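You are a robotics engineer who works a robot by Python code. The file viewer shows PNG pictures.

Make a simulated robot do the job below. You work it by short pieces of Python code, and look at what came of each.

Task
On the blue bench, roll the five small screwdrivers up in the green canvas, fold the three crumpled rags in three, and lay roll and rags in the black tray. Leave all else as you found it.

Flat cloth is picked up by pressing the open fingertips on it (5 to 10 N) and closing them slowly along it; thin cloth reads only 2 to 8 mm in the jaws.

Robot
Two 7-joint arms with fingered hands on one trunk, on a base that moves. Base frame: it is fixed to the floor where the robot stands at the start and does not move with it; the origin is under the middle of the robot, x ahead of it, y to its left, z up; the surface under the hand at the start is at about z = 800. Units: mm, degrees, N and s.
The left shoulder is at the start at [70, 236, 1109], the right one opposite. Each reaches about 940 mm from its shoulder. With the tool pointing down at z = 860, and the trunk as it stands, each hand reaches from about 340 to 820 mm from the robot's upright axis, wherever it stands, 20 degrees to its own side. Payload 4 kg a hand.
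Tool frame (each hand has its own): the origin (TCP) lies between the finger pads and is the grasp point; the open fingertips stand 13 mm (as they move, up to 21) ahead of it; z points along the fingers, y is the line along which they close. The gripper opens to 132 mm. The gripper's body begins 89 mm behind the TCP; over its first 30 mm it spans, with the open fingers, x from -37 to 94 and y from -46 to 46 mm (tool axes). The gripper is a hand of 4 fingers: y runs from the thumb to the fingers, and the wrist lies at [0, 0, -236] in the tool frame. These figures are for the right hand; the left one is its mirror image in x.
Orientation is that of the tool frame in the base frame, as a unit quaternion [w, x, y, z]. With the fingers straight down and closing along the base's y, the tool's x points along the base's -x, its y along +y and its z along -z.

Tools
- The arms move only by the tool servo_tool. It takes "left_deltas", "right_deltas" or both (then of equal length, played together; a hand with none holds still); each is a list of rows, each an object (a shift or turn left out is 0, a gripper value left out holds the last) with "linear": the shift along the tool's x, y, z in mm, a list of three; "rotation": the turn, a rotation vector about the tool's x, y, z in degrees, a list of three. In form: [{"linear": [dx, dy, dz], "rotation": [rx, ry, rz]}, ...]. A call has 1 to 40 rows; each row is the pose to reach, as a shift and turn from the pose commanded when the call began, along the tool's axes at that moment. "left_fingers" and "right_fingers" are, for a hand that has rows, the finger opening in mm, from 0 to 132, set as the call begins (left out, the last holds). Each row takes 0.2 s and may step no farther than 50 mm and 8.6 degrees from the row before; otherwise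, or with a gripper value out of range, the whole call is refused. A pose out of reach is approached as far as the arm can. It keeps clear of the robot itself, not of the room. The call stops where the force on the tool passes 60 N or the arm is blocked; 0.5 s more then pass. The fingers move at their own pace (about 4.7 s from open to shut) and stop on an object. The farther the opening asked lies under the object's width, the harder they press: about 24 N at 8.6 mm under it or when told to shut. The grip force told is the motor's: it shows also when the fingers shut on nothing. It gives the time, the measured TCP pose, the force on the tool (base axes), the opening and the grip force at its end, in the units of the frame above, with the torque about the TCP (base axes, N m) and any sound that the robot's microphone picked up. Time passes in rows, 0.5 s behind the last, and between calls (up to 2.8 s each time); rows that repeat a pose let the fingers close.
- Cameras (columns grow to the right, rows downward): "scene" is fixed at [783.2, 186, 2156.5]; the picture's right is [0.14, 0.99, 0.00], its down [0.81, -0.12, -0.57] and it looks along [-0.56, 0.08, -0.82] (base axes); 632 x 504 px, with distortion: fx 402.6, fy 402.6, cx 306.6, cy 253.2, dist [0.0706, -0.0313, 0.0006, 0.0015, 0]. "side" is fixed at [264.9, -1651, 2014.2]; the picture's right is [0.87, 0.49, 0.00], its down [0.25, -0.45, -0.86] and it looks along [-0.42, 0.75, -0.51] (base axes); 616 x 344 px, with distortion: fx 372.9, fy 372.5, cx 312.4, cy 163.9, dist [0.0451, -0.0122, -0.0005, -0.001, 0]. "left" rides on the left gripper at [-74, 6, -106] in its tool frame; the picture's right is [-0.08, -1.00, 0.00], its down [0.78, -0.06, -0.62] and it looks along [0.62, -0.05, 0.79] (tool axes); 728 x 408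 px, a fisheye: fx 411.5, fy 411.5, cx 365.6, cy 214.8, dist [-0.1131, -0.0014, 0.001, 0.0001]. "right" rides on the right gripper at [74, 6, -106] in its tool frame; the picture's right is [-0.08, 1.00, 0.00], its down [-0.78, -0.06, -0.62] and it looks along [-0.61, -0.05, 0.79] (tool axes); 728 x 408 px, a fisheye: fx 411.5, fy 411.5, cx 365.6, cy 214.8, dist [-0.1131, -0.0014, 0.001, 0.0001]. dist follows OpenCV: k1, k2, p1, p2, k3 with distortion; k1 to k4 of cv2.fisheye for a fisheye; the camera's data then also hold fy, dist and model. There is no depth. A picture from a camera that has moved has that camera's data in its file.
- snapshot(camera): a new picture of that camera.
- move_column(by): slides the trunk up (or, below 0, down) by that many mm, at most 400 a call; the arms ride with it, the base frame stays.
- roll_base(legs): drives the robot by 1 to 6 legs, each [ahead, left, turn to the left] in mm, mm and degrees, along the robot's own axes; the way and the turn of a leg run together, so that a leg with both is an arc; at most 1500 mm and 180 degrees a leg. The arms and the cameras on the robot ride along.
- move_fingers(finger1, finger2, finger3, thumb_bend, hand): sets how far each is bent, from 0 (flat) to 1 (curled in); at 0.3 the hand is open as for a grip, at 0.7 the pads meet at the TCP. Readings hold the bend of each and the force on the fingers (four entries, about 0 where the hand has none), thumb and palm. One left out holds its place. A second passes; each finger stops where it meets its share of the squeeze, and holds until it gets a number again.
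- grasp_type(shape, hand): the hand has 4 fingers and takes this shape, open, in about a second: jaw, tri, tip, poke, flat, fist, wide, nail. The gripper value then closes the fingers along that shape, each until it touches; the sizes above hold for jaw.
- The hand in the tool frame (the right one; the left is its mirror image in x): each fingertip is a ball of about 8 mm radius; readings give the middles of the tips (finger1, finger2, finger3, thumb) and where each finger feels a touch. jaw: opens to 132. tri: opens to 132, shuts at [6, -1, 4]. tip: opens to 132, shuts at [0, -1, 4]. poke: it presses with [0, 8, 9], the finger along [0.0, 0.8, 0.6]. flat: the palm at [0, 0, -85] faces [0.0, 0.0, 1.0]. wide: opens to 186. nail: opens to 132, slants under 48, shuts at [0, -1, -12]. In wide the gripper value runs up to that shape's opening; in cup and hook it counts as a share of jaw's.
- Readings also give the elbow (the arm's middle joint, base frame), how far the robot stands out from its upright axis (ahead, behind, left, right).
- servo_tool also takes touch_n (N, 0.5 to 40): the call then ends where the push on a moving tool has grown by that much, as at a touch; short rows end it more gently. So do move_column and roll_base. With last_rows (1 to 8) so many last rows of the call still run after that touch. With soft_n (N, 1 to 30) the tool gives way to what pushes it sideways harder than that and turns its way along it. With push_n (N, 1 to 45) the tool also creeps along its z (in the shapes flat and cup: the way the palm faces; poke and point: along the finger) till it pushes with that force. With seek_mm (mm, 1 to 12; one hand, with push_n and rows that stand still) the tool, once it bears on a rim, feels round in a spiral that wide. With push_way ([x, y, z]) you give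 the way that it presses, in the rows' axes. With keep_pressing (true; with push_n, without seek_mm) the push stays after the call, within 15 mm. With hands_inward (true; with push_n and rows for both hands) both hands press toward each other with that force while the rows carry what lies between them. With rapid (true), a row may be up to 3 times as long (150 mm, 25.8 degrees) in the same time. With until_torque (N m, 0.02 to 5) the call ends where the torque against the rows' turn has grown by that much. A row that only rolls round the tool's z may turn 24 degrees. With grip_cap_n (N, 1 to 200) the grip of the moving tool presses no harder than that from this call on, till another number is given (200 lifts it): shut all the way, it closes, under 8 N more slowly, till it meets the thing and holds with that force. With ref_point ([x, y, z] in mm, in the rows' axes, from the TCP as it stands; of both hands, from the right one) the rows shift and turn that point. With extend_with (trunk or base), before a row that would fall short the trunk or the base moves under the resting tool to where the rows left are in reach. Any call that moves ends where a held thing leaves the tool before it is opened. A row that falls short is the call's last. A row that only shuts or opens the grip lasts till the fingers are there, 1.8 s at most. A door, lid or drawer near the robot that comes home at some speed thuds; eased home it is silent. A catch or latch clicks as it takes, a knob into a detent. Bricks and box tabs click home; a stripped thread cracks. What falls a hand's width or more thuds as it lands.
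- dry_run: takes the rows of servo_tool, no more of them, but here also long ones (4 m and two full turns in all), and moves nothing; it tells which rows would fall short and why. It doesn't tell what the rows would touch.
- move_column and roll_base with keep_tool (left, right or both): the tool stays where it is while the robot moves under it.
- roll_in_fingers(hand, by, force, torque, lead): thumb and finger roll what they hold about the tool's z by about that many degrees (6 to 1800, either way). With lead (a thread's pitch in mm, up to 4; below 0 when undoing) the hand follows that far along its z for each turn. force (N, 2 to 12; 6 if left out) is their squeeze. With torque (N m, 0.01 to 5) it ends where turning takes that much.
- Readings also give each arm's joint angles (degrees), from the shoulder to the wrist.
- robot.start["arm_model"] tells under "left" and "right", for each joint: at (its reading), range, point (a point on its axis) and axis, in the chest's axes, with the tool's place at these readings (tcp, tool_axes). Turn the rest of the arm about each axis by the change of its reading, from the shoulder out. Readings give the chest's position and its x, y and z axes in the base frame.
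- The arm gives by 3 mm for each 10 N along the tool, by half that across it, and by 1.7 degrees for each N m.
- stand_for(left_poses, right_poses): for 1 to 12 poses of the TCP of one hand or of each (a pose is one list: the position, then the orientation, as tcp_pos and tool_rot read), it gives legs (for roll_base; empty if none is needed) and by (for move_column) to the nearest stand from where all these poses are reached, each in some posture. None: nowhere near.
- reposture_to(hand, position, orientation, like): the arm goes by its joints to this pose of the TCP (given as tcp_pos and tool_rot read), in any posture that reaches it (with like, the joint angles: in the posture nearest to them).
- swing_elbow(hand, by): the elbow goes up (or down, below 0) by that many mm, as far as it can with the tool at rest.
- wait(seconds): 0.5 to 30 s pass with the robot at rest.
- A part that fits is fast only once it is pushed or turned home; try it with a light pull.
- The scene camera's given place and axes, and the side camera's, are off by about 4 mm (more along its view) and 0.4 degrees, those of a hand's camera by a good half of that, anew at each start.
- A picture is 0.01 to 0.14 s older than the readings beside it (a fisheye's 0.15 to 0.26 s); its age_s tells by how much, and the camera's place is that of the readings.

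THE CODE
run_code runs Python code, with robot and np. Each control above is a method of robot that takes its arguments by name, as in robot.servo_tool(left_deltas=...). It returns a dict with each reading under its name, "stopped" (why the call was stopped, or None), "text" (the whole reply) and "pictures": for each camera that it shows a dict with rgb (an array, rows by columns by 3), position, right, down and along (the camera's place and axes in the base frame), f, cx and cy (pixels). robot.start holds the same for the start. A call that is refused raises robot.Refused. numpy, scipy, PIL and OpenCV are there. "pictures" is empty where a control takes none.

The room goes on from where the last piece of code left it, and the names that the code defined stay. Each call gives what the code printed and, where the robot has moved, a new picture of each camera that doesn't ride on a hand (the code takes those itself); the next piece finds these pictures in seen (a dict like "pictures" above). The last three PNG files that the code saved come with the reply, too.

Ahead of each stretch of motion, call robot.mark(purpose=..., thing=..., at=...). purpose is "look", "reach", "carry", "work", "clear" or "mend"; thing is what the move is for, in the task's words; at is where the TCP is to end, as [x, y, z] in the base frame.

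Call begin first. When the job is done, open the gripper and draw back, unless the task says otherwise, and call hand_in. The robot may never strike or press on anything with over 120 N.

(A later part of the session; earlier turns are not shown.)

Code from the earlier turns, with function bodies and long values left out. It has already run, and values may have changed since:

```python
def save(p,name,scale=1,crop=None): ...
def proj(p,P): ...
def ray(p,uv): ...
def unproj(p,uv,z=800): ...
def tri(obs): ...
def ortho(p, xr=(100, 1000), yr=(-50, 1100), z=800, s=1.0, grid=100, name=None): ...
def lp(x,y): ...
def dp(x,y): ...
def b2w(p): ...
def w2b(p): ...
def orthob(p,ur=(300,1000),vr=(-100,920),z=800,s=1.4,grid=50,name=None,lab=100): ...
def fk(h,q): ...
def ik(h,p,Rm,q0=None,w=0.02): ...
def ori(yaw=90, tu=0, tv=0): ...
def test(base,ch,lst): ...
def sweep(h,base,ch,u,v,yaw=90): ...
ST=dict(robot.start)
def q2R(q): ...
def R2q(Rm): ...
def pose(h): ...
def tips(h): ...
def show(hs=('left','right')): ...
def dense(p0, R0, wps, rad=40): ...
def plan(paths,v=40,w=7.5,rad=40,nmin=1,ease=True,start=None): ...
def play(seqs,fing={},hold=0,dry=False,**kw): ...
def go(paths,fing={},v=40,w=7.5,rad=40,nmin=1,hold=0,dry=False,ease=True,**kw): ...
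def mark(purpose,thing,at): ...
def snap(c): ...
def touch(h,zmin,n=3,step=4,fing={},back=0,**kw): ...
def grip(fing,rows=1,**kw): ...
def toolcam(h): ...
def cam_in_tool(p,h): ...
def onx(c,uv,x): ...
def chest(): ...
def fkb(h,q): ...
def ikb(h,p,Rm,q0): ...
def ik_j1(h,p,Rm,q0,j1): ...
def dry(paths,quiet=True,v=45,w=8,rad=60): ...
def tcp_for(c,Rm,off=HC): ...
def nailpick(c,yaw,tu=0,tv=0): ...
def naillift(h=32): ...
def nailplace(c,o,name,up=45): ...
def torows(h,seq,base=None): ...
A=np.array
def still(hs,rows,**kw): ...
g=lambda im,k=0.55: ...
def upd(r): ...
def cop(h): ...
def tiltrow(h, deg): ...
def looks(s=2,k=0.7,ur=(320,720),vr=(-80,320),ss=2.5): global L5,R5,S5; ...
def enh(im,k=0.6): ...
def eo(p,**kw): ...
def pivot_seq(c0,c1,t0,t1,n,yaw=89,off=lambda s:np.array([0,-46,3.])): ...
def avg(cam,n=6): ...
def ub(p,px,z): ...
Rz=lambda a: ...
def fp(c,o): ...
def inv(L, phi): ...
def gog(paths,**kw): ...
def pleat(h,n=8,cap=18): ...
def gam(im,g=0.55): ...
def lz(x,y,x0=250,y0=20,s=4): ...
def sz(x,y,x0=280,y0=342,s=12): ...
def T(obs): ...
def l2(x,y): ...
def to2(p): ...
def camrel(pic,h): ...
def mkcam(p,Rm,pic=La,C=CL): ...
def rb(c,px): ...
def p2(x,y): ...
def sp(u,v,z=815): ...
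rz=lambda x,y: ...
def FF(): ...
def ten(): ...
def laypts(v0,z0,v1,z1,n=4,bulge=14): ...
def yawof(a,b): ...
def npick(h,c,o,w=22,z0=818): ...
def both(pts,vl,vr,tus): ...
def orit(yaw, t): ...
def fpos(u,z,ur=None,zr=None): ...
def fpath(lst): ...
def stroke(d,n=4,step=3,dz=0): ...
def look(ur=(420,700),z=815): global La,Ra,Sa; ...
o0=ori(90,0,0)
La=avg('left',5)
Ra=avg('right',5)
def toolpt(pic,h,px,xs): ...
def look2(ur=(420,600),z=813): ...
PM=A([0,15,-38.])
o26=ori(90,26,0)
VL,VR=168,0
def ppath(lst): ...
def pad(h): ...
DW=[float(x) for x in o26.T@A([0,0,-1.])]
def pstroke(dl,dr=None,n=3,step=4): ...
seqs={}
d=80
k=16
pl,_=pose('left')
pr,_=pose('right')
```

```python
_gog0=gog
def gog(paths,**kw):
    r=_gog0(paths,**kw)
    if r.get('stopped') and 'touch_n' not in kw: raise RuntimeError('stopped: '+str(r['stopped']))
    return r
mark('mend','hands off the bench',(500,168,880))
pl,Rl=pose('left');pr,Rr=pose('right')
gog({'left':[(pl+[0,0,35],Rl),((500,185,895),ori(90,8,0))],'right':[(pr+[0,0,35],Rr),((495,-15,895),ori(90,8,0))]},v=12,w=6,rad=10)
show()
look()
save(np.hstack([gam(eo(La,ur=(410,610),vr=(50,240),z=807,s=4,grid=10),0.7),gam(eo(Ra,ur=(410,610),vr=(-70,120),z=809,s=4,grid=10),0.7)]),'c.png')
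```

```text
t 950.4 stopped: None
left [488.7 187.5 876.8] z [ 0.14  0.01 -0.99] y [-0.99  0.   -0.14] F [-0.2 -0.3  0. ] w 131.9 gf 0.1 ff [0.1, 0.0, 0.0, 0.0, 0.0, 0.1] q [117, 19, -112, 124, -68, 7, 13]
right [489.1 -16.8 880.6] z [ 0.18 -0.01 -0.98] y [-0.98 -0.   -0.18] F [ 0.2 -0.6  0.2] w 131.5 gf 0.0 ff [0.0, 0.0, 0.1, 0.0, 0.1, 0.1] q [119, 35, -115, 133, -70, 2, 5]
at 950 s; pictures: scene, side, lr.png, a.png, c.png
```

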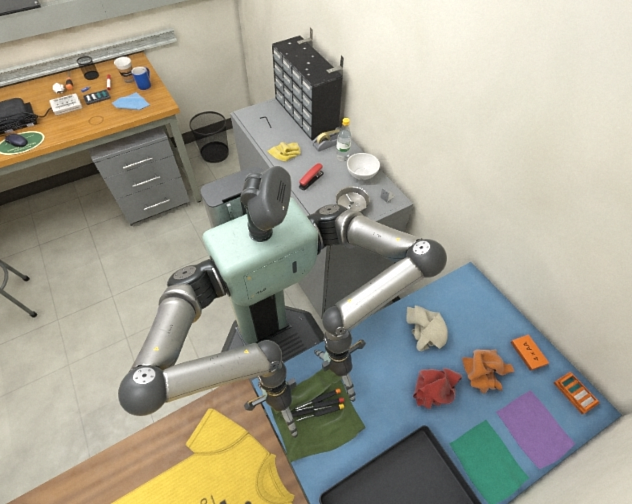

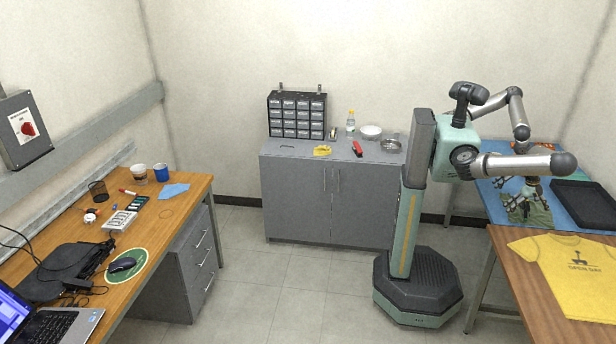

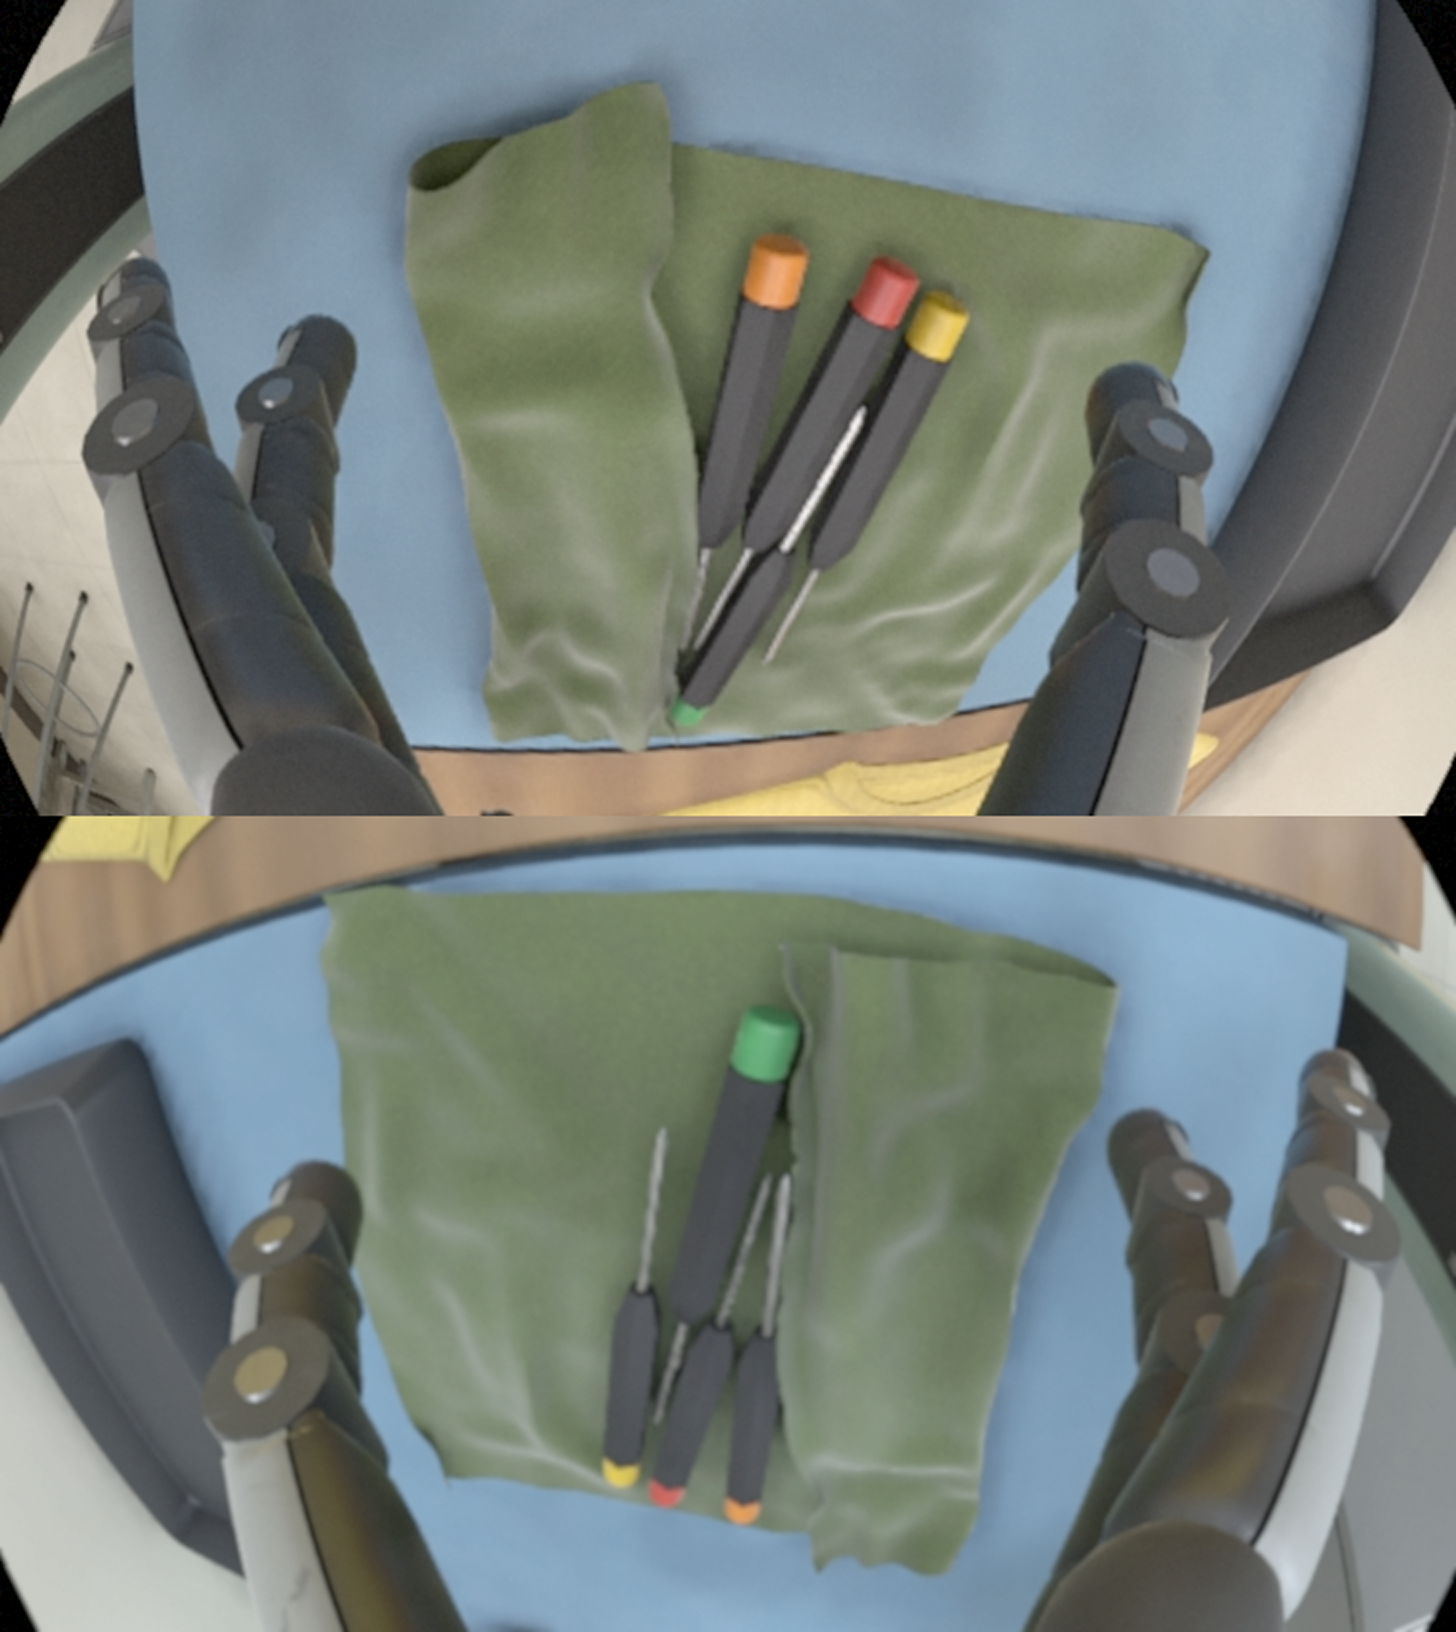

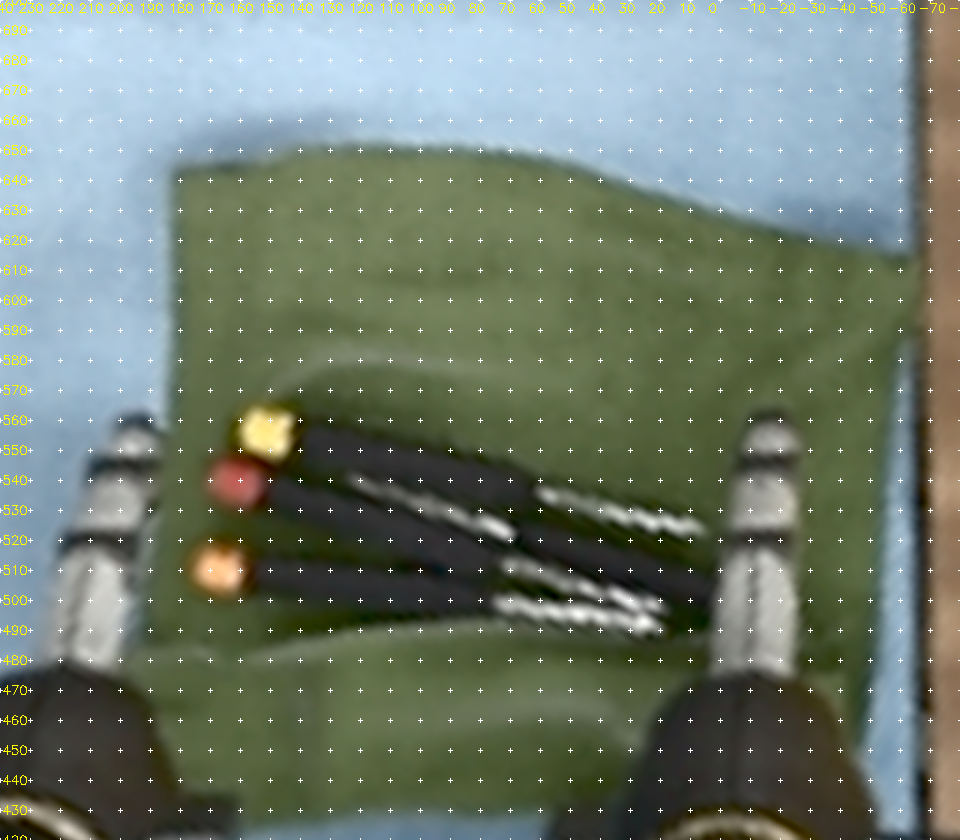

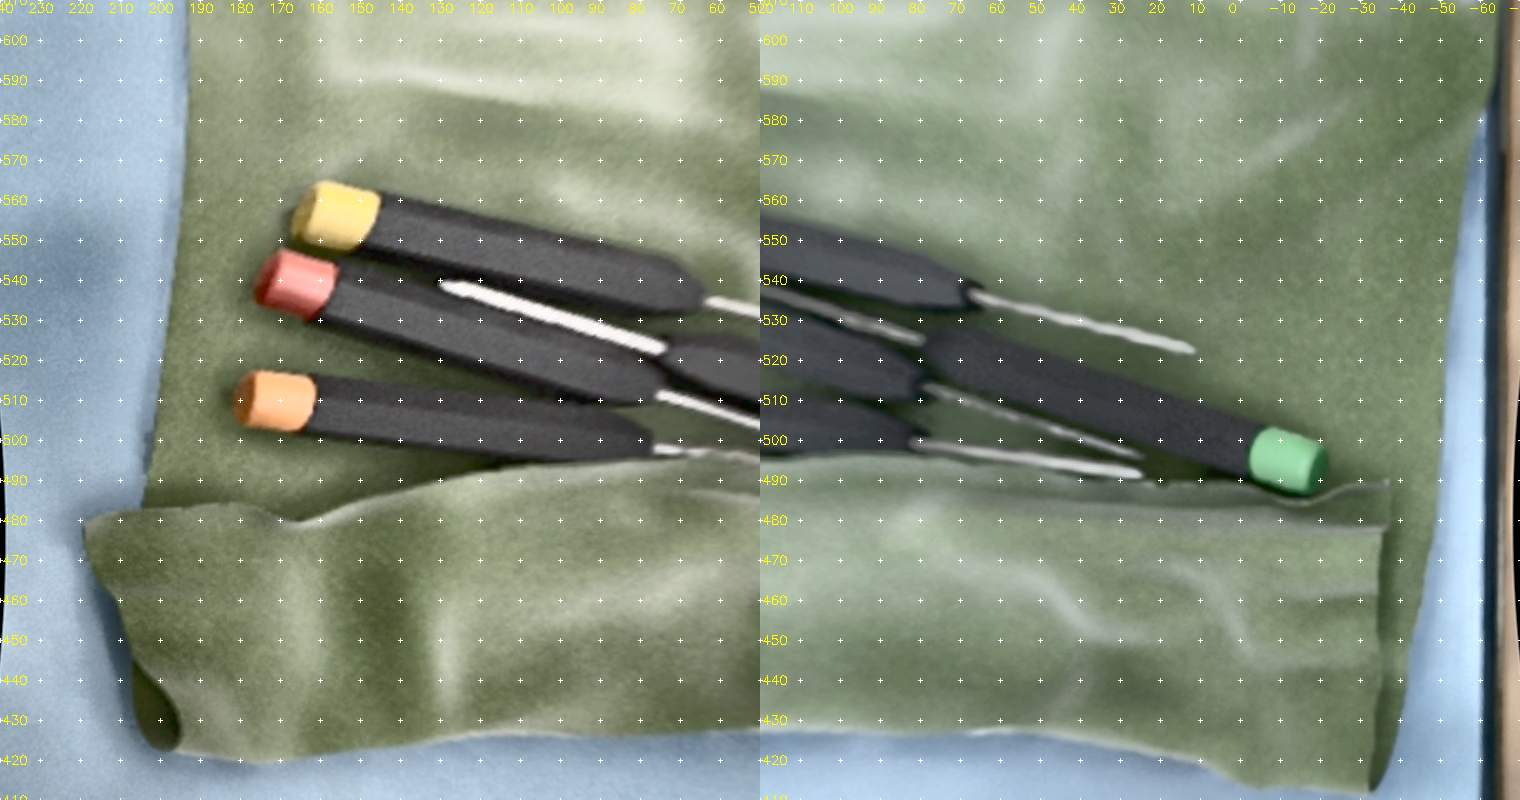

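```python
La=avg('left',5);Ra=avg('right',5)
save(np.vstack([enh(Ra['rgb'][30:200,340:580]),enh(La['rgb'][20:190,180:420])]),'z.png',5)
print('Lcorner',T([(La,p2(657,84)),(Ra,p2(818,1568-816))]))
print('Rcorner',T([(Ra,p2(783,945-816)),(La,p2(676,738))]))
print('Rridge',T([(Ra,p2(835,948-816)),(La,p2(634,750))]))
print('Rfold',T([(Ra,p2(1116,988-816)),(La,p2(496,738))]))
print('farL',T([(La,p2(1208,252)),(Ra,p2(447,1478-816))]))
print('farR',T([(Ra,p2(324,897-816)),(La,p2(955,716))]))
```

```text
Lcorner (array([481.1, 219.4, 810.4]), ([array([4.8, 0.2]), array([2.4, 0.1])],))
Rcorner (array([490. , -36.9, 808.5]), ([array([-1.5,  0.1]), array([-0.8, -0. ])],))
Rridge (array([475.1, -37.8, 813.4]), ([array([5.3, 0.2]), array([2.8, 0.1])],))
Rfold (array([413.9, -32.6, 809.9]), ([array([-3. , -0.7]), array([-1.7,  0.4])],))
farL (array([647.2, 188.2, 809.7]), ([array([3.3, 1.7]), array([ 2.3, -1.1])],))
farR (array([625.1, -63.1, 797.3]), ([array([-3.5,  1.4]), array([-2.1, -0.9])],))
at 950 s; pictures: z.png
```

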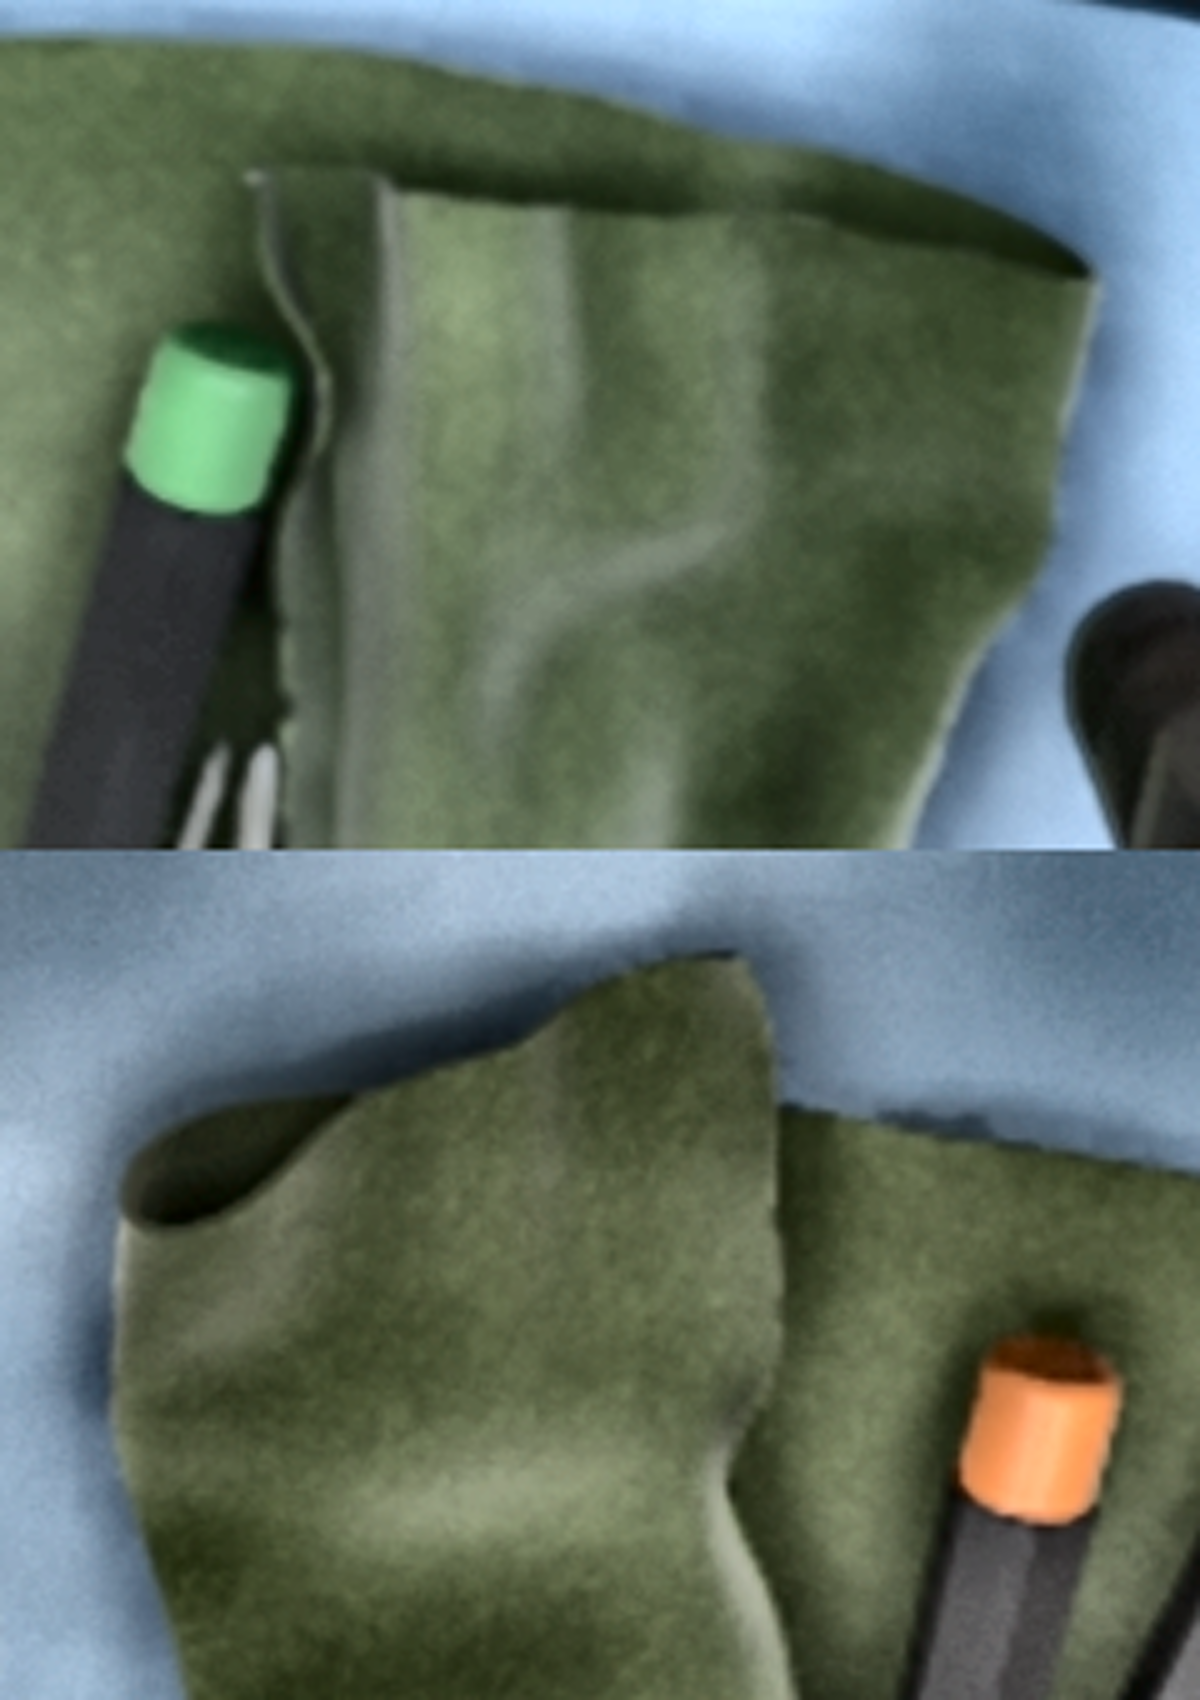

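```python
mark('mend','green canvas: take the near flap to gather the screwdrivers',(470,208,816))
o=ori(90,0,0)
gog({'left':[((474,206,862),o),((470,208,838),o)],'right':[((482,-30,864),o),((479,-32,840),o)]},fing={'left':28,'right':26},v=4,w=5,rad=10)
grip({'left':28,'right':26},rows=1)
gog({'left':[((470,208,816),o)],'right':[((479,-32,819),o)]},v=8,w=5,rad=5,hold=2)
show()
grip({'left':0,'right':0},rows=2,grip_cap_n=24)
show()
snap('left');La=avg('left',2);Ra=avg('right',2)
save(np.vstack([gam(La['rgb'],0.65),gam(Ra['rgb'],0.65)]),'lr.png',2)
```

```text
t 956.5 stopped: None
left [470.2 208.2 816.6] z [-0. -0. -1.] y [-1. -0.  0.] F [ 0.2 -0.6  0. ] w 27.0 gf 0.0 ff [0.0, 0.0, 0.0, 0.1, 0.1, 0.0] q [110, 21, -116, 121, -64, 6, 7]
right [479.  -32.4 819.4] z [ 0.  0. -1.] y [-1.  0.  0.] F [ 0.1 -0.5  0.2] w 25.5 gf 0.2 ff [0.1, 0.1, 0.0, 0.1, 0.1, 0.0] q [112, 36, -120, 125, -67, 5, -4]
t 958.8 stopped: None
left [470.6 208.3 816.4] z [-0. -0. -1.] y [-1. -0.  0.] F [-0.2 -0.8  0.9] w 0.0 gf 23.5 ff [0.0, 0.0, 0.0, 0.1, 0.0, 0.0] q [110, 21, -116, 121, -64, 6, 7]
right [479.2 -32.5 819.6] z [ 0.  0. -1.] y [-1.    0.01  0.  ] F [ 0.2 -0.7  0.1] w 0.0 gf 24.1 ff [0.1, 0.1, 0.1, 0.0, 0.1, 0.0] q [112, 36, -120, 125, -67, 5, -4]
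at 959 s; pictures: scene, side, lr.png
```

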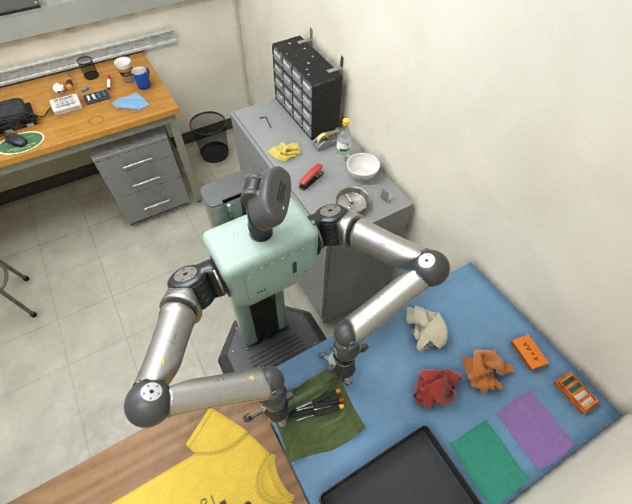

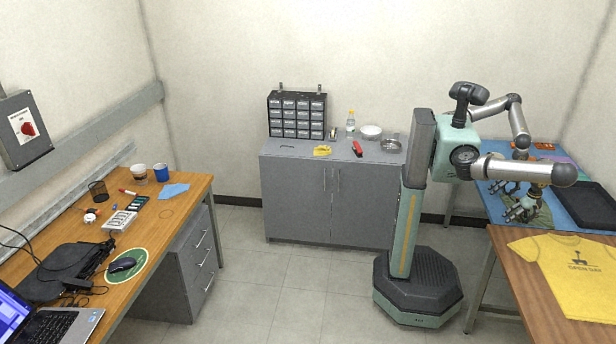

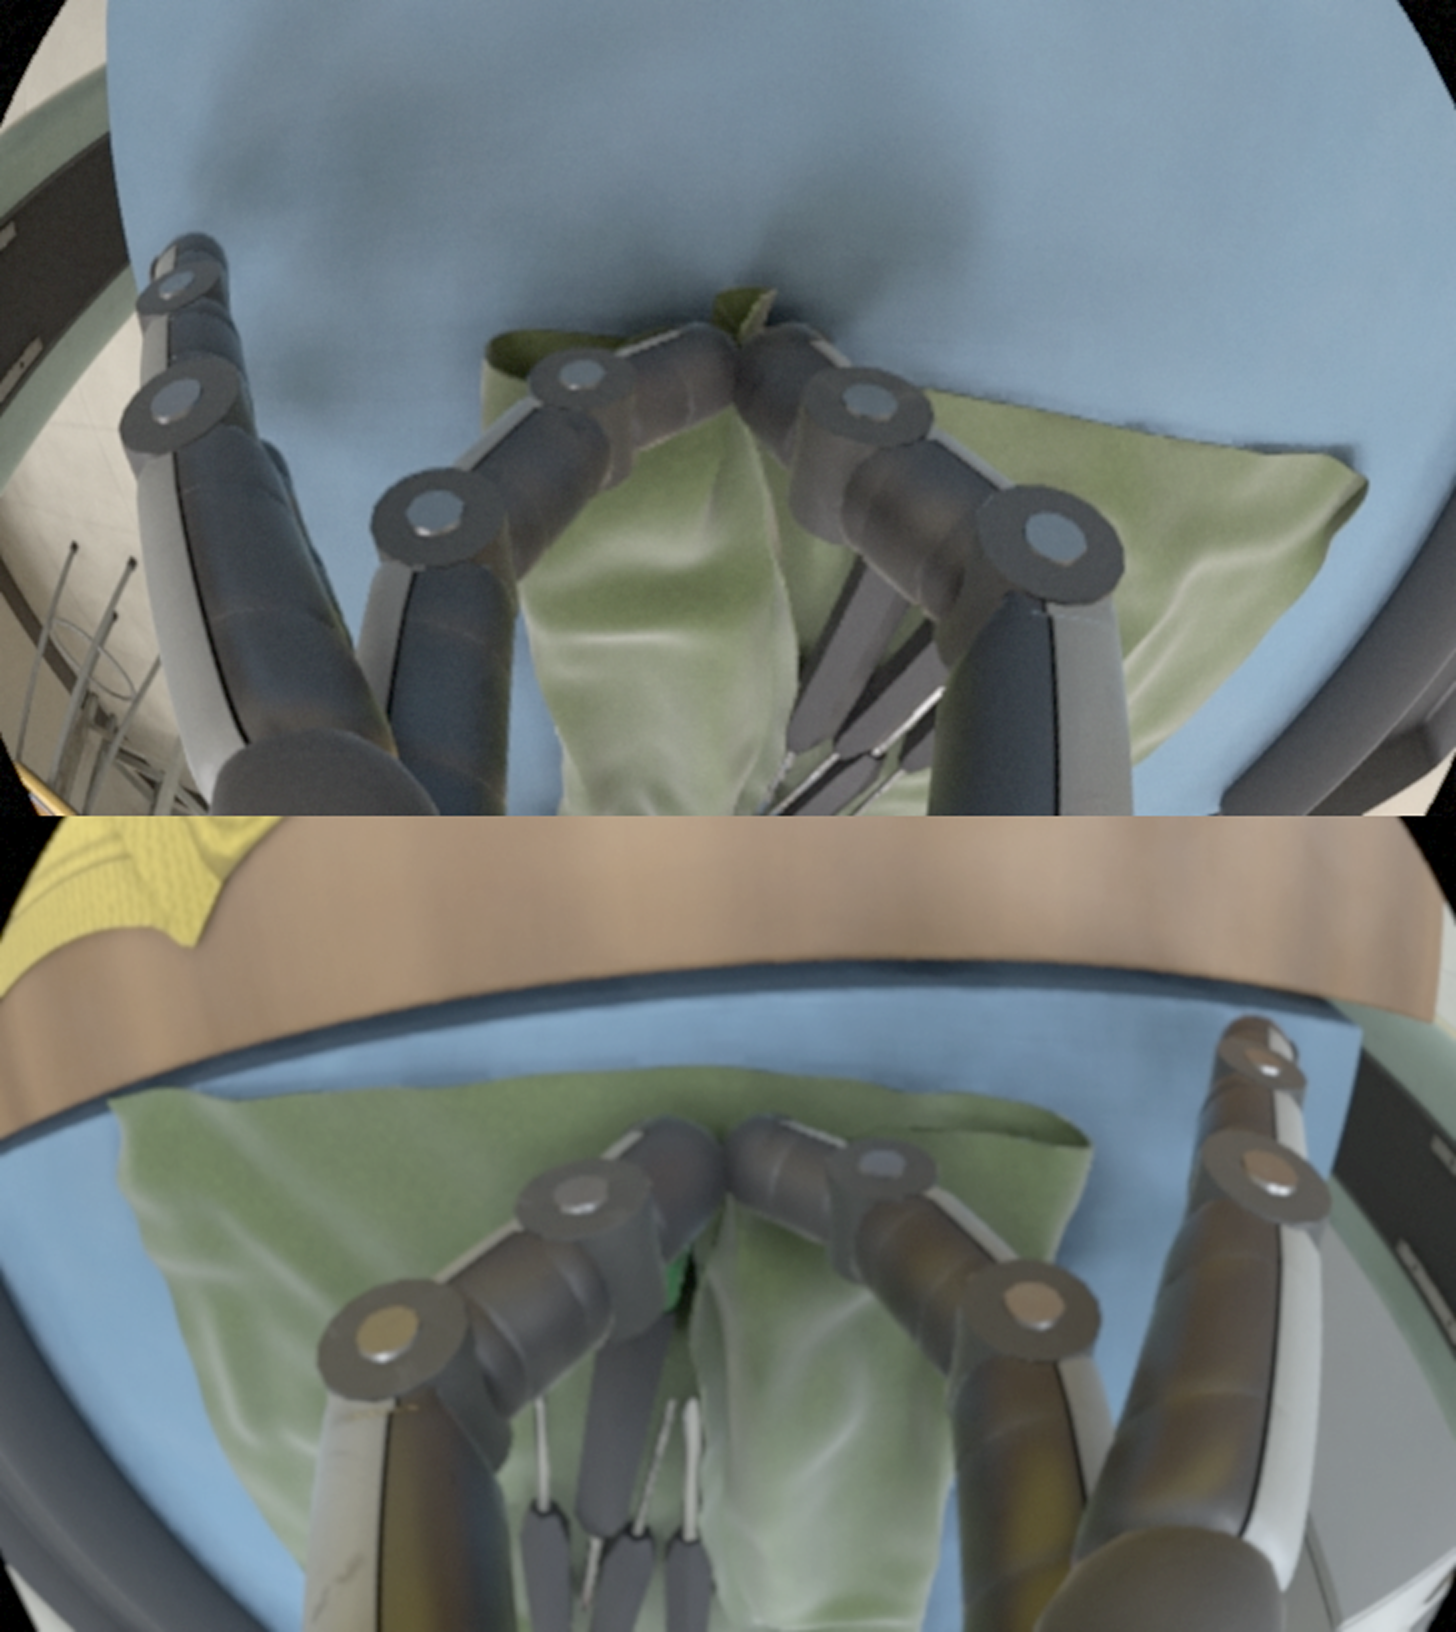

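```python
gog({'left':[((474,204,845),o),((492,197,890),o)],'right':[((480,-34,847),o),((482,-40,892),o)]},v=10,w=5,rad=10,hold=2)
show()
look()
save(np.hstack([gam(eo(La,ur=(410,610),vr=(50,240),z=807,s=4,grid=10),0.7),gam(eo(Ra,ur=(410,610),vr=(-70,120),z=809,s=4,grid=10),0.7)]),'c.png')
```

```text
t 961.4 stopped: None
left [491.3 196.4 890. ] z [ 0.    0.01 -1.  ] y [-1.    0.01 -0.  ] F [-0.4 -0.9  0.1] w 0.0 gf 24.3 ff [0.1, 0.0, 0.0, 0.1, 0.0, 0.0] q [117, 21, -112, 118, -68, 17, 5]
right [482.1 -39.4 892. ] z [-0. -0. -1.] y [-1. -0.  0.] F [ 0.2 -0.5  0. ] w 0.0 gf 24.4 ff [0.0, 0.0, 0.0, 0.0, 0.1, 0.1] q [121, 38, -116, 127, -71, 16, -4]
at 962 s; pictures: scene, side, lr.png, a.png, c.png
```

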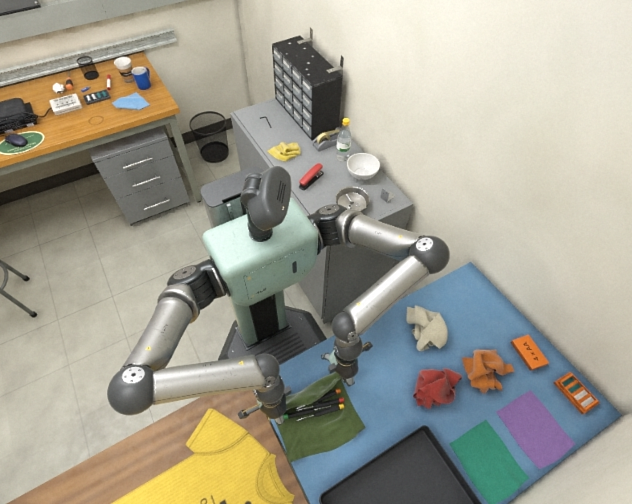

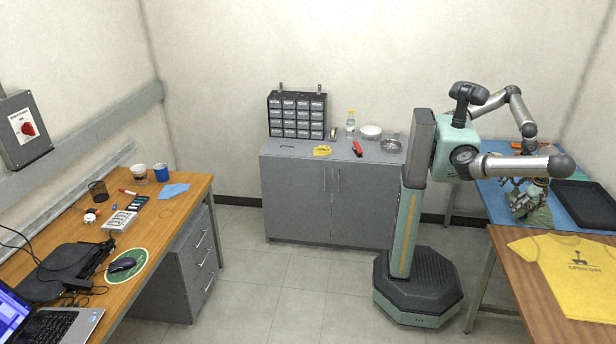

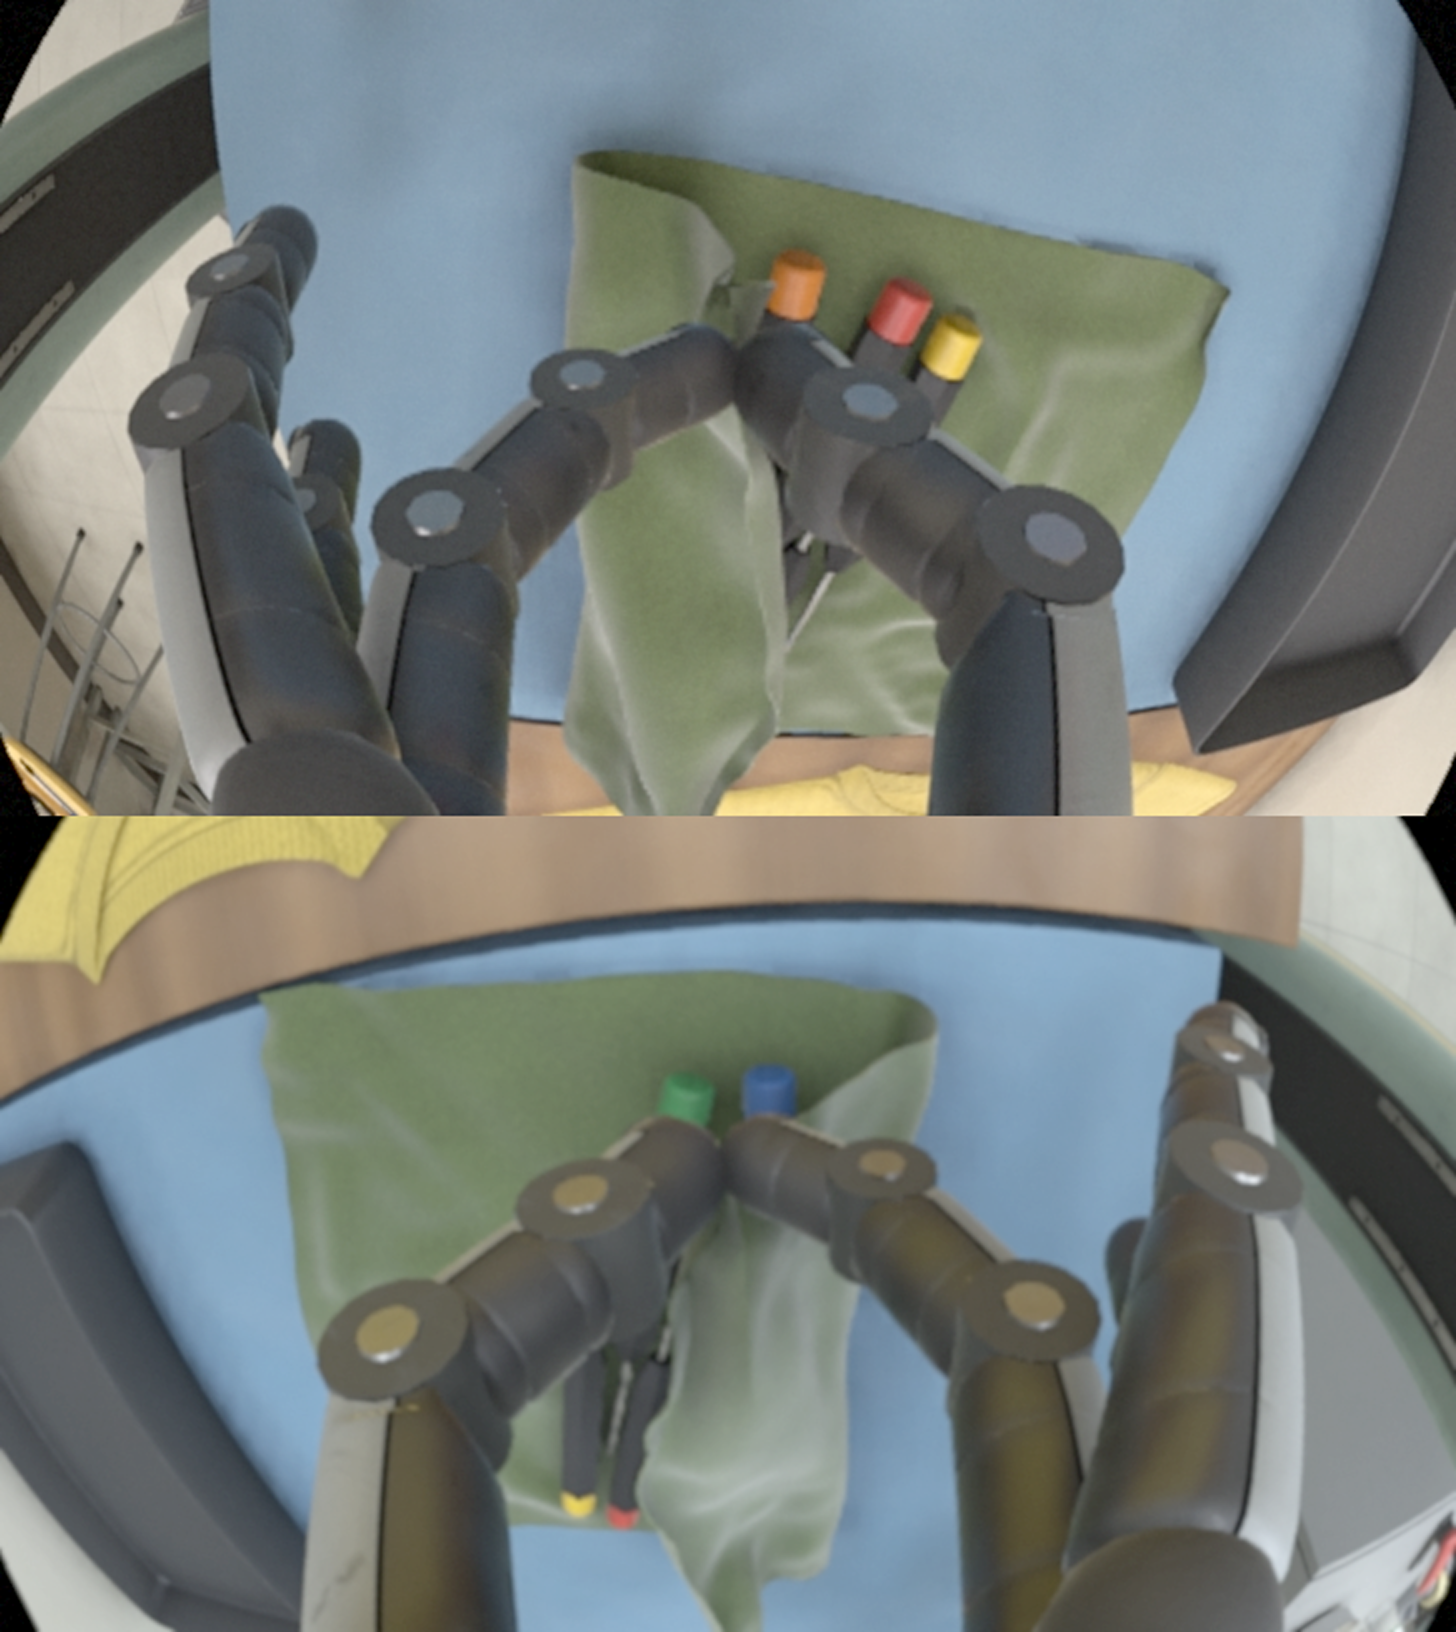

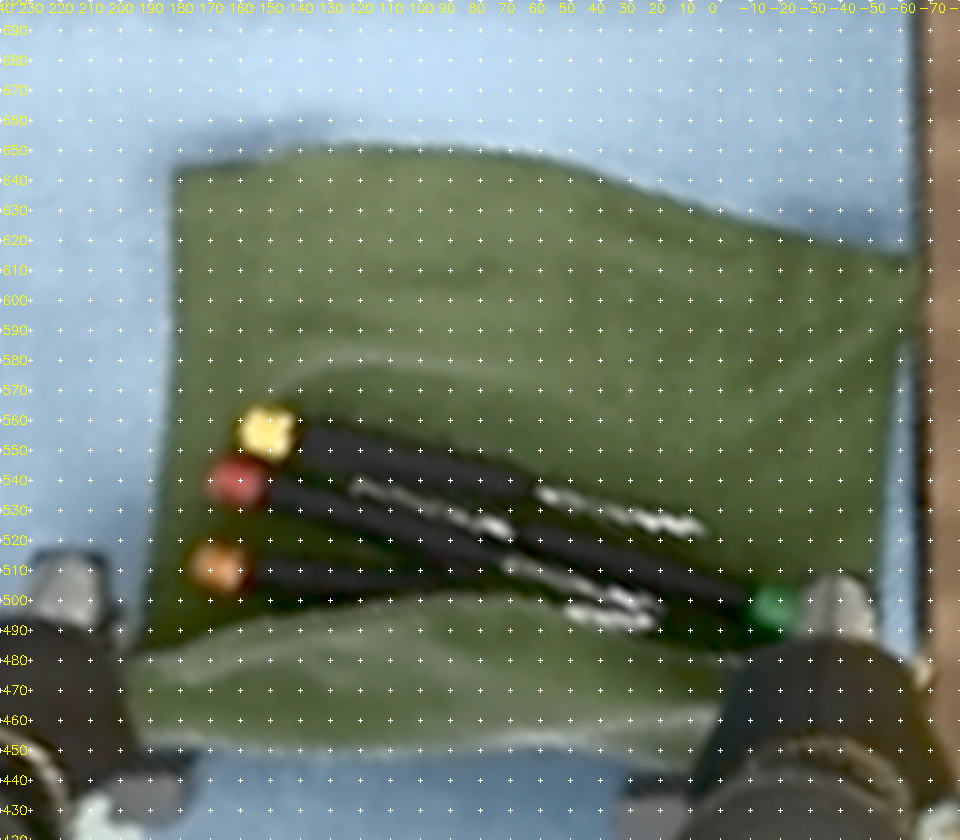

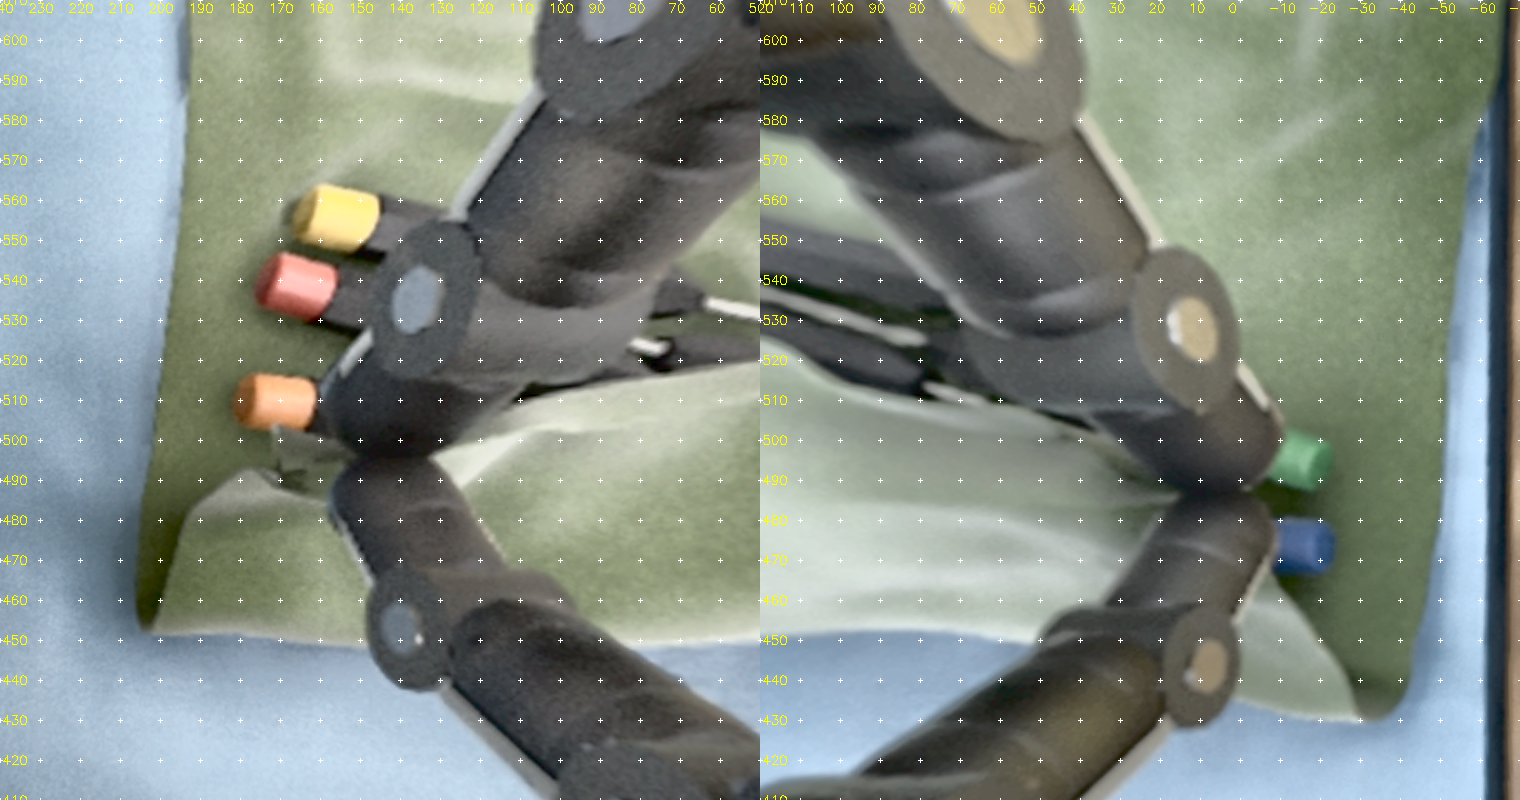

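```python
o83=ori(84,0,0)
gog({'left':[((570,190,905),ori(87,0,0)),((648,182,902),o83)],'right':[((550,-46,905),ori(87,0,0)),((618,-52,904),o83)]},v=10,w=5,rad=20,hold=2)
show();print(ten())
look()
```

```text
t 965.9 stopped: None
left [648.  182.3 902.4] z [-0.   -0.01 -1.  ] y [-0.99  0.1   0.  ] F [-0.6 -0.8  0. ] w 0.0 gf 23.9 ff [0.0, 0.0, 0.0, 0.0, 0.1, 0.1] q [116, 9, -120, 80, -68, 29, -25]
right [617.8 -52.3 903.5] z [ 0.  0. -1.] y [-0.99  0.1  -0.  ] F [ 0.1 -0.  -0.2] w 0.0 gf 24.2 ff [0.1, 0.0, 0.0, 0.0, 0.0, 0.1] q [118, 29, -121, 96, -71, 22, -20]
(array([-0.5, -0.9,  0.2]), array([ 0.1, -0.2, -0. ]))
at 966 s; pictures: scene, side, lr.png, a.png
```

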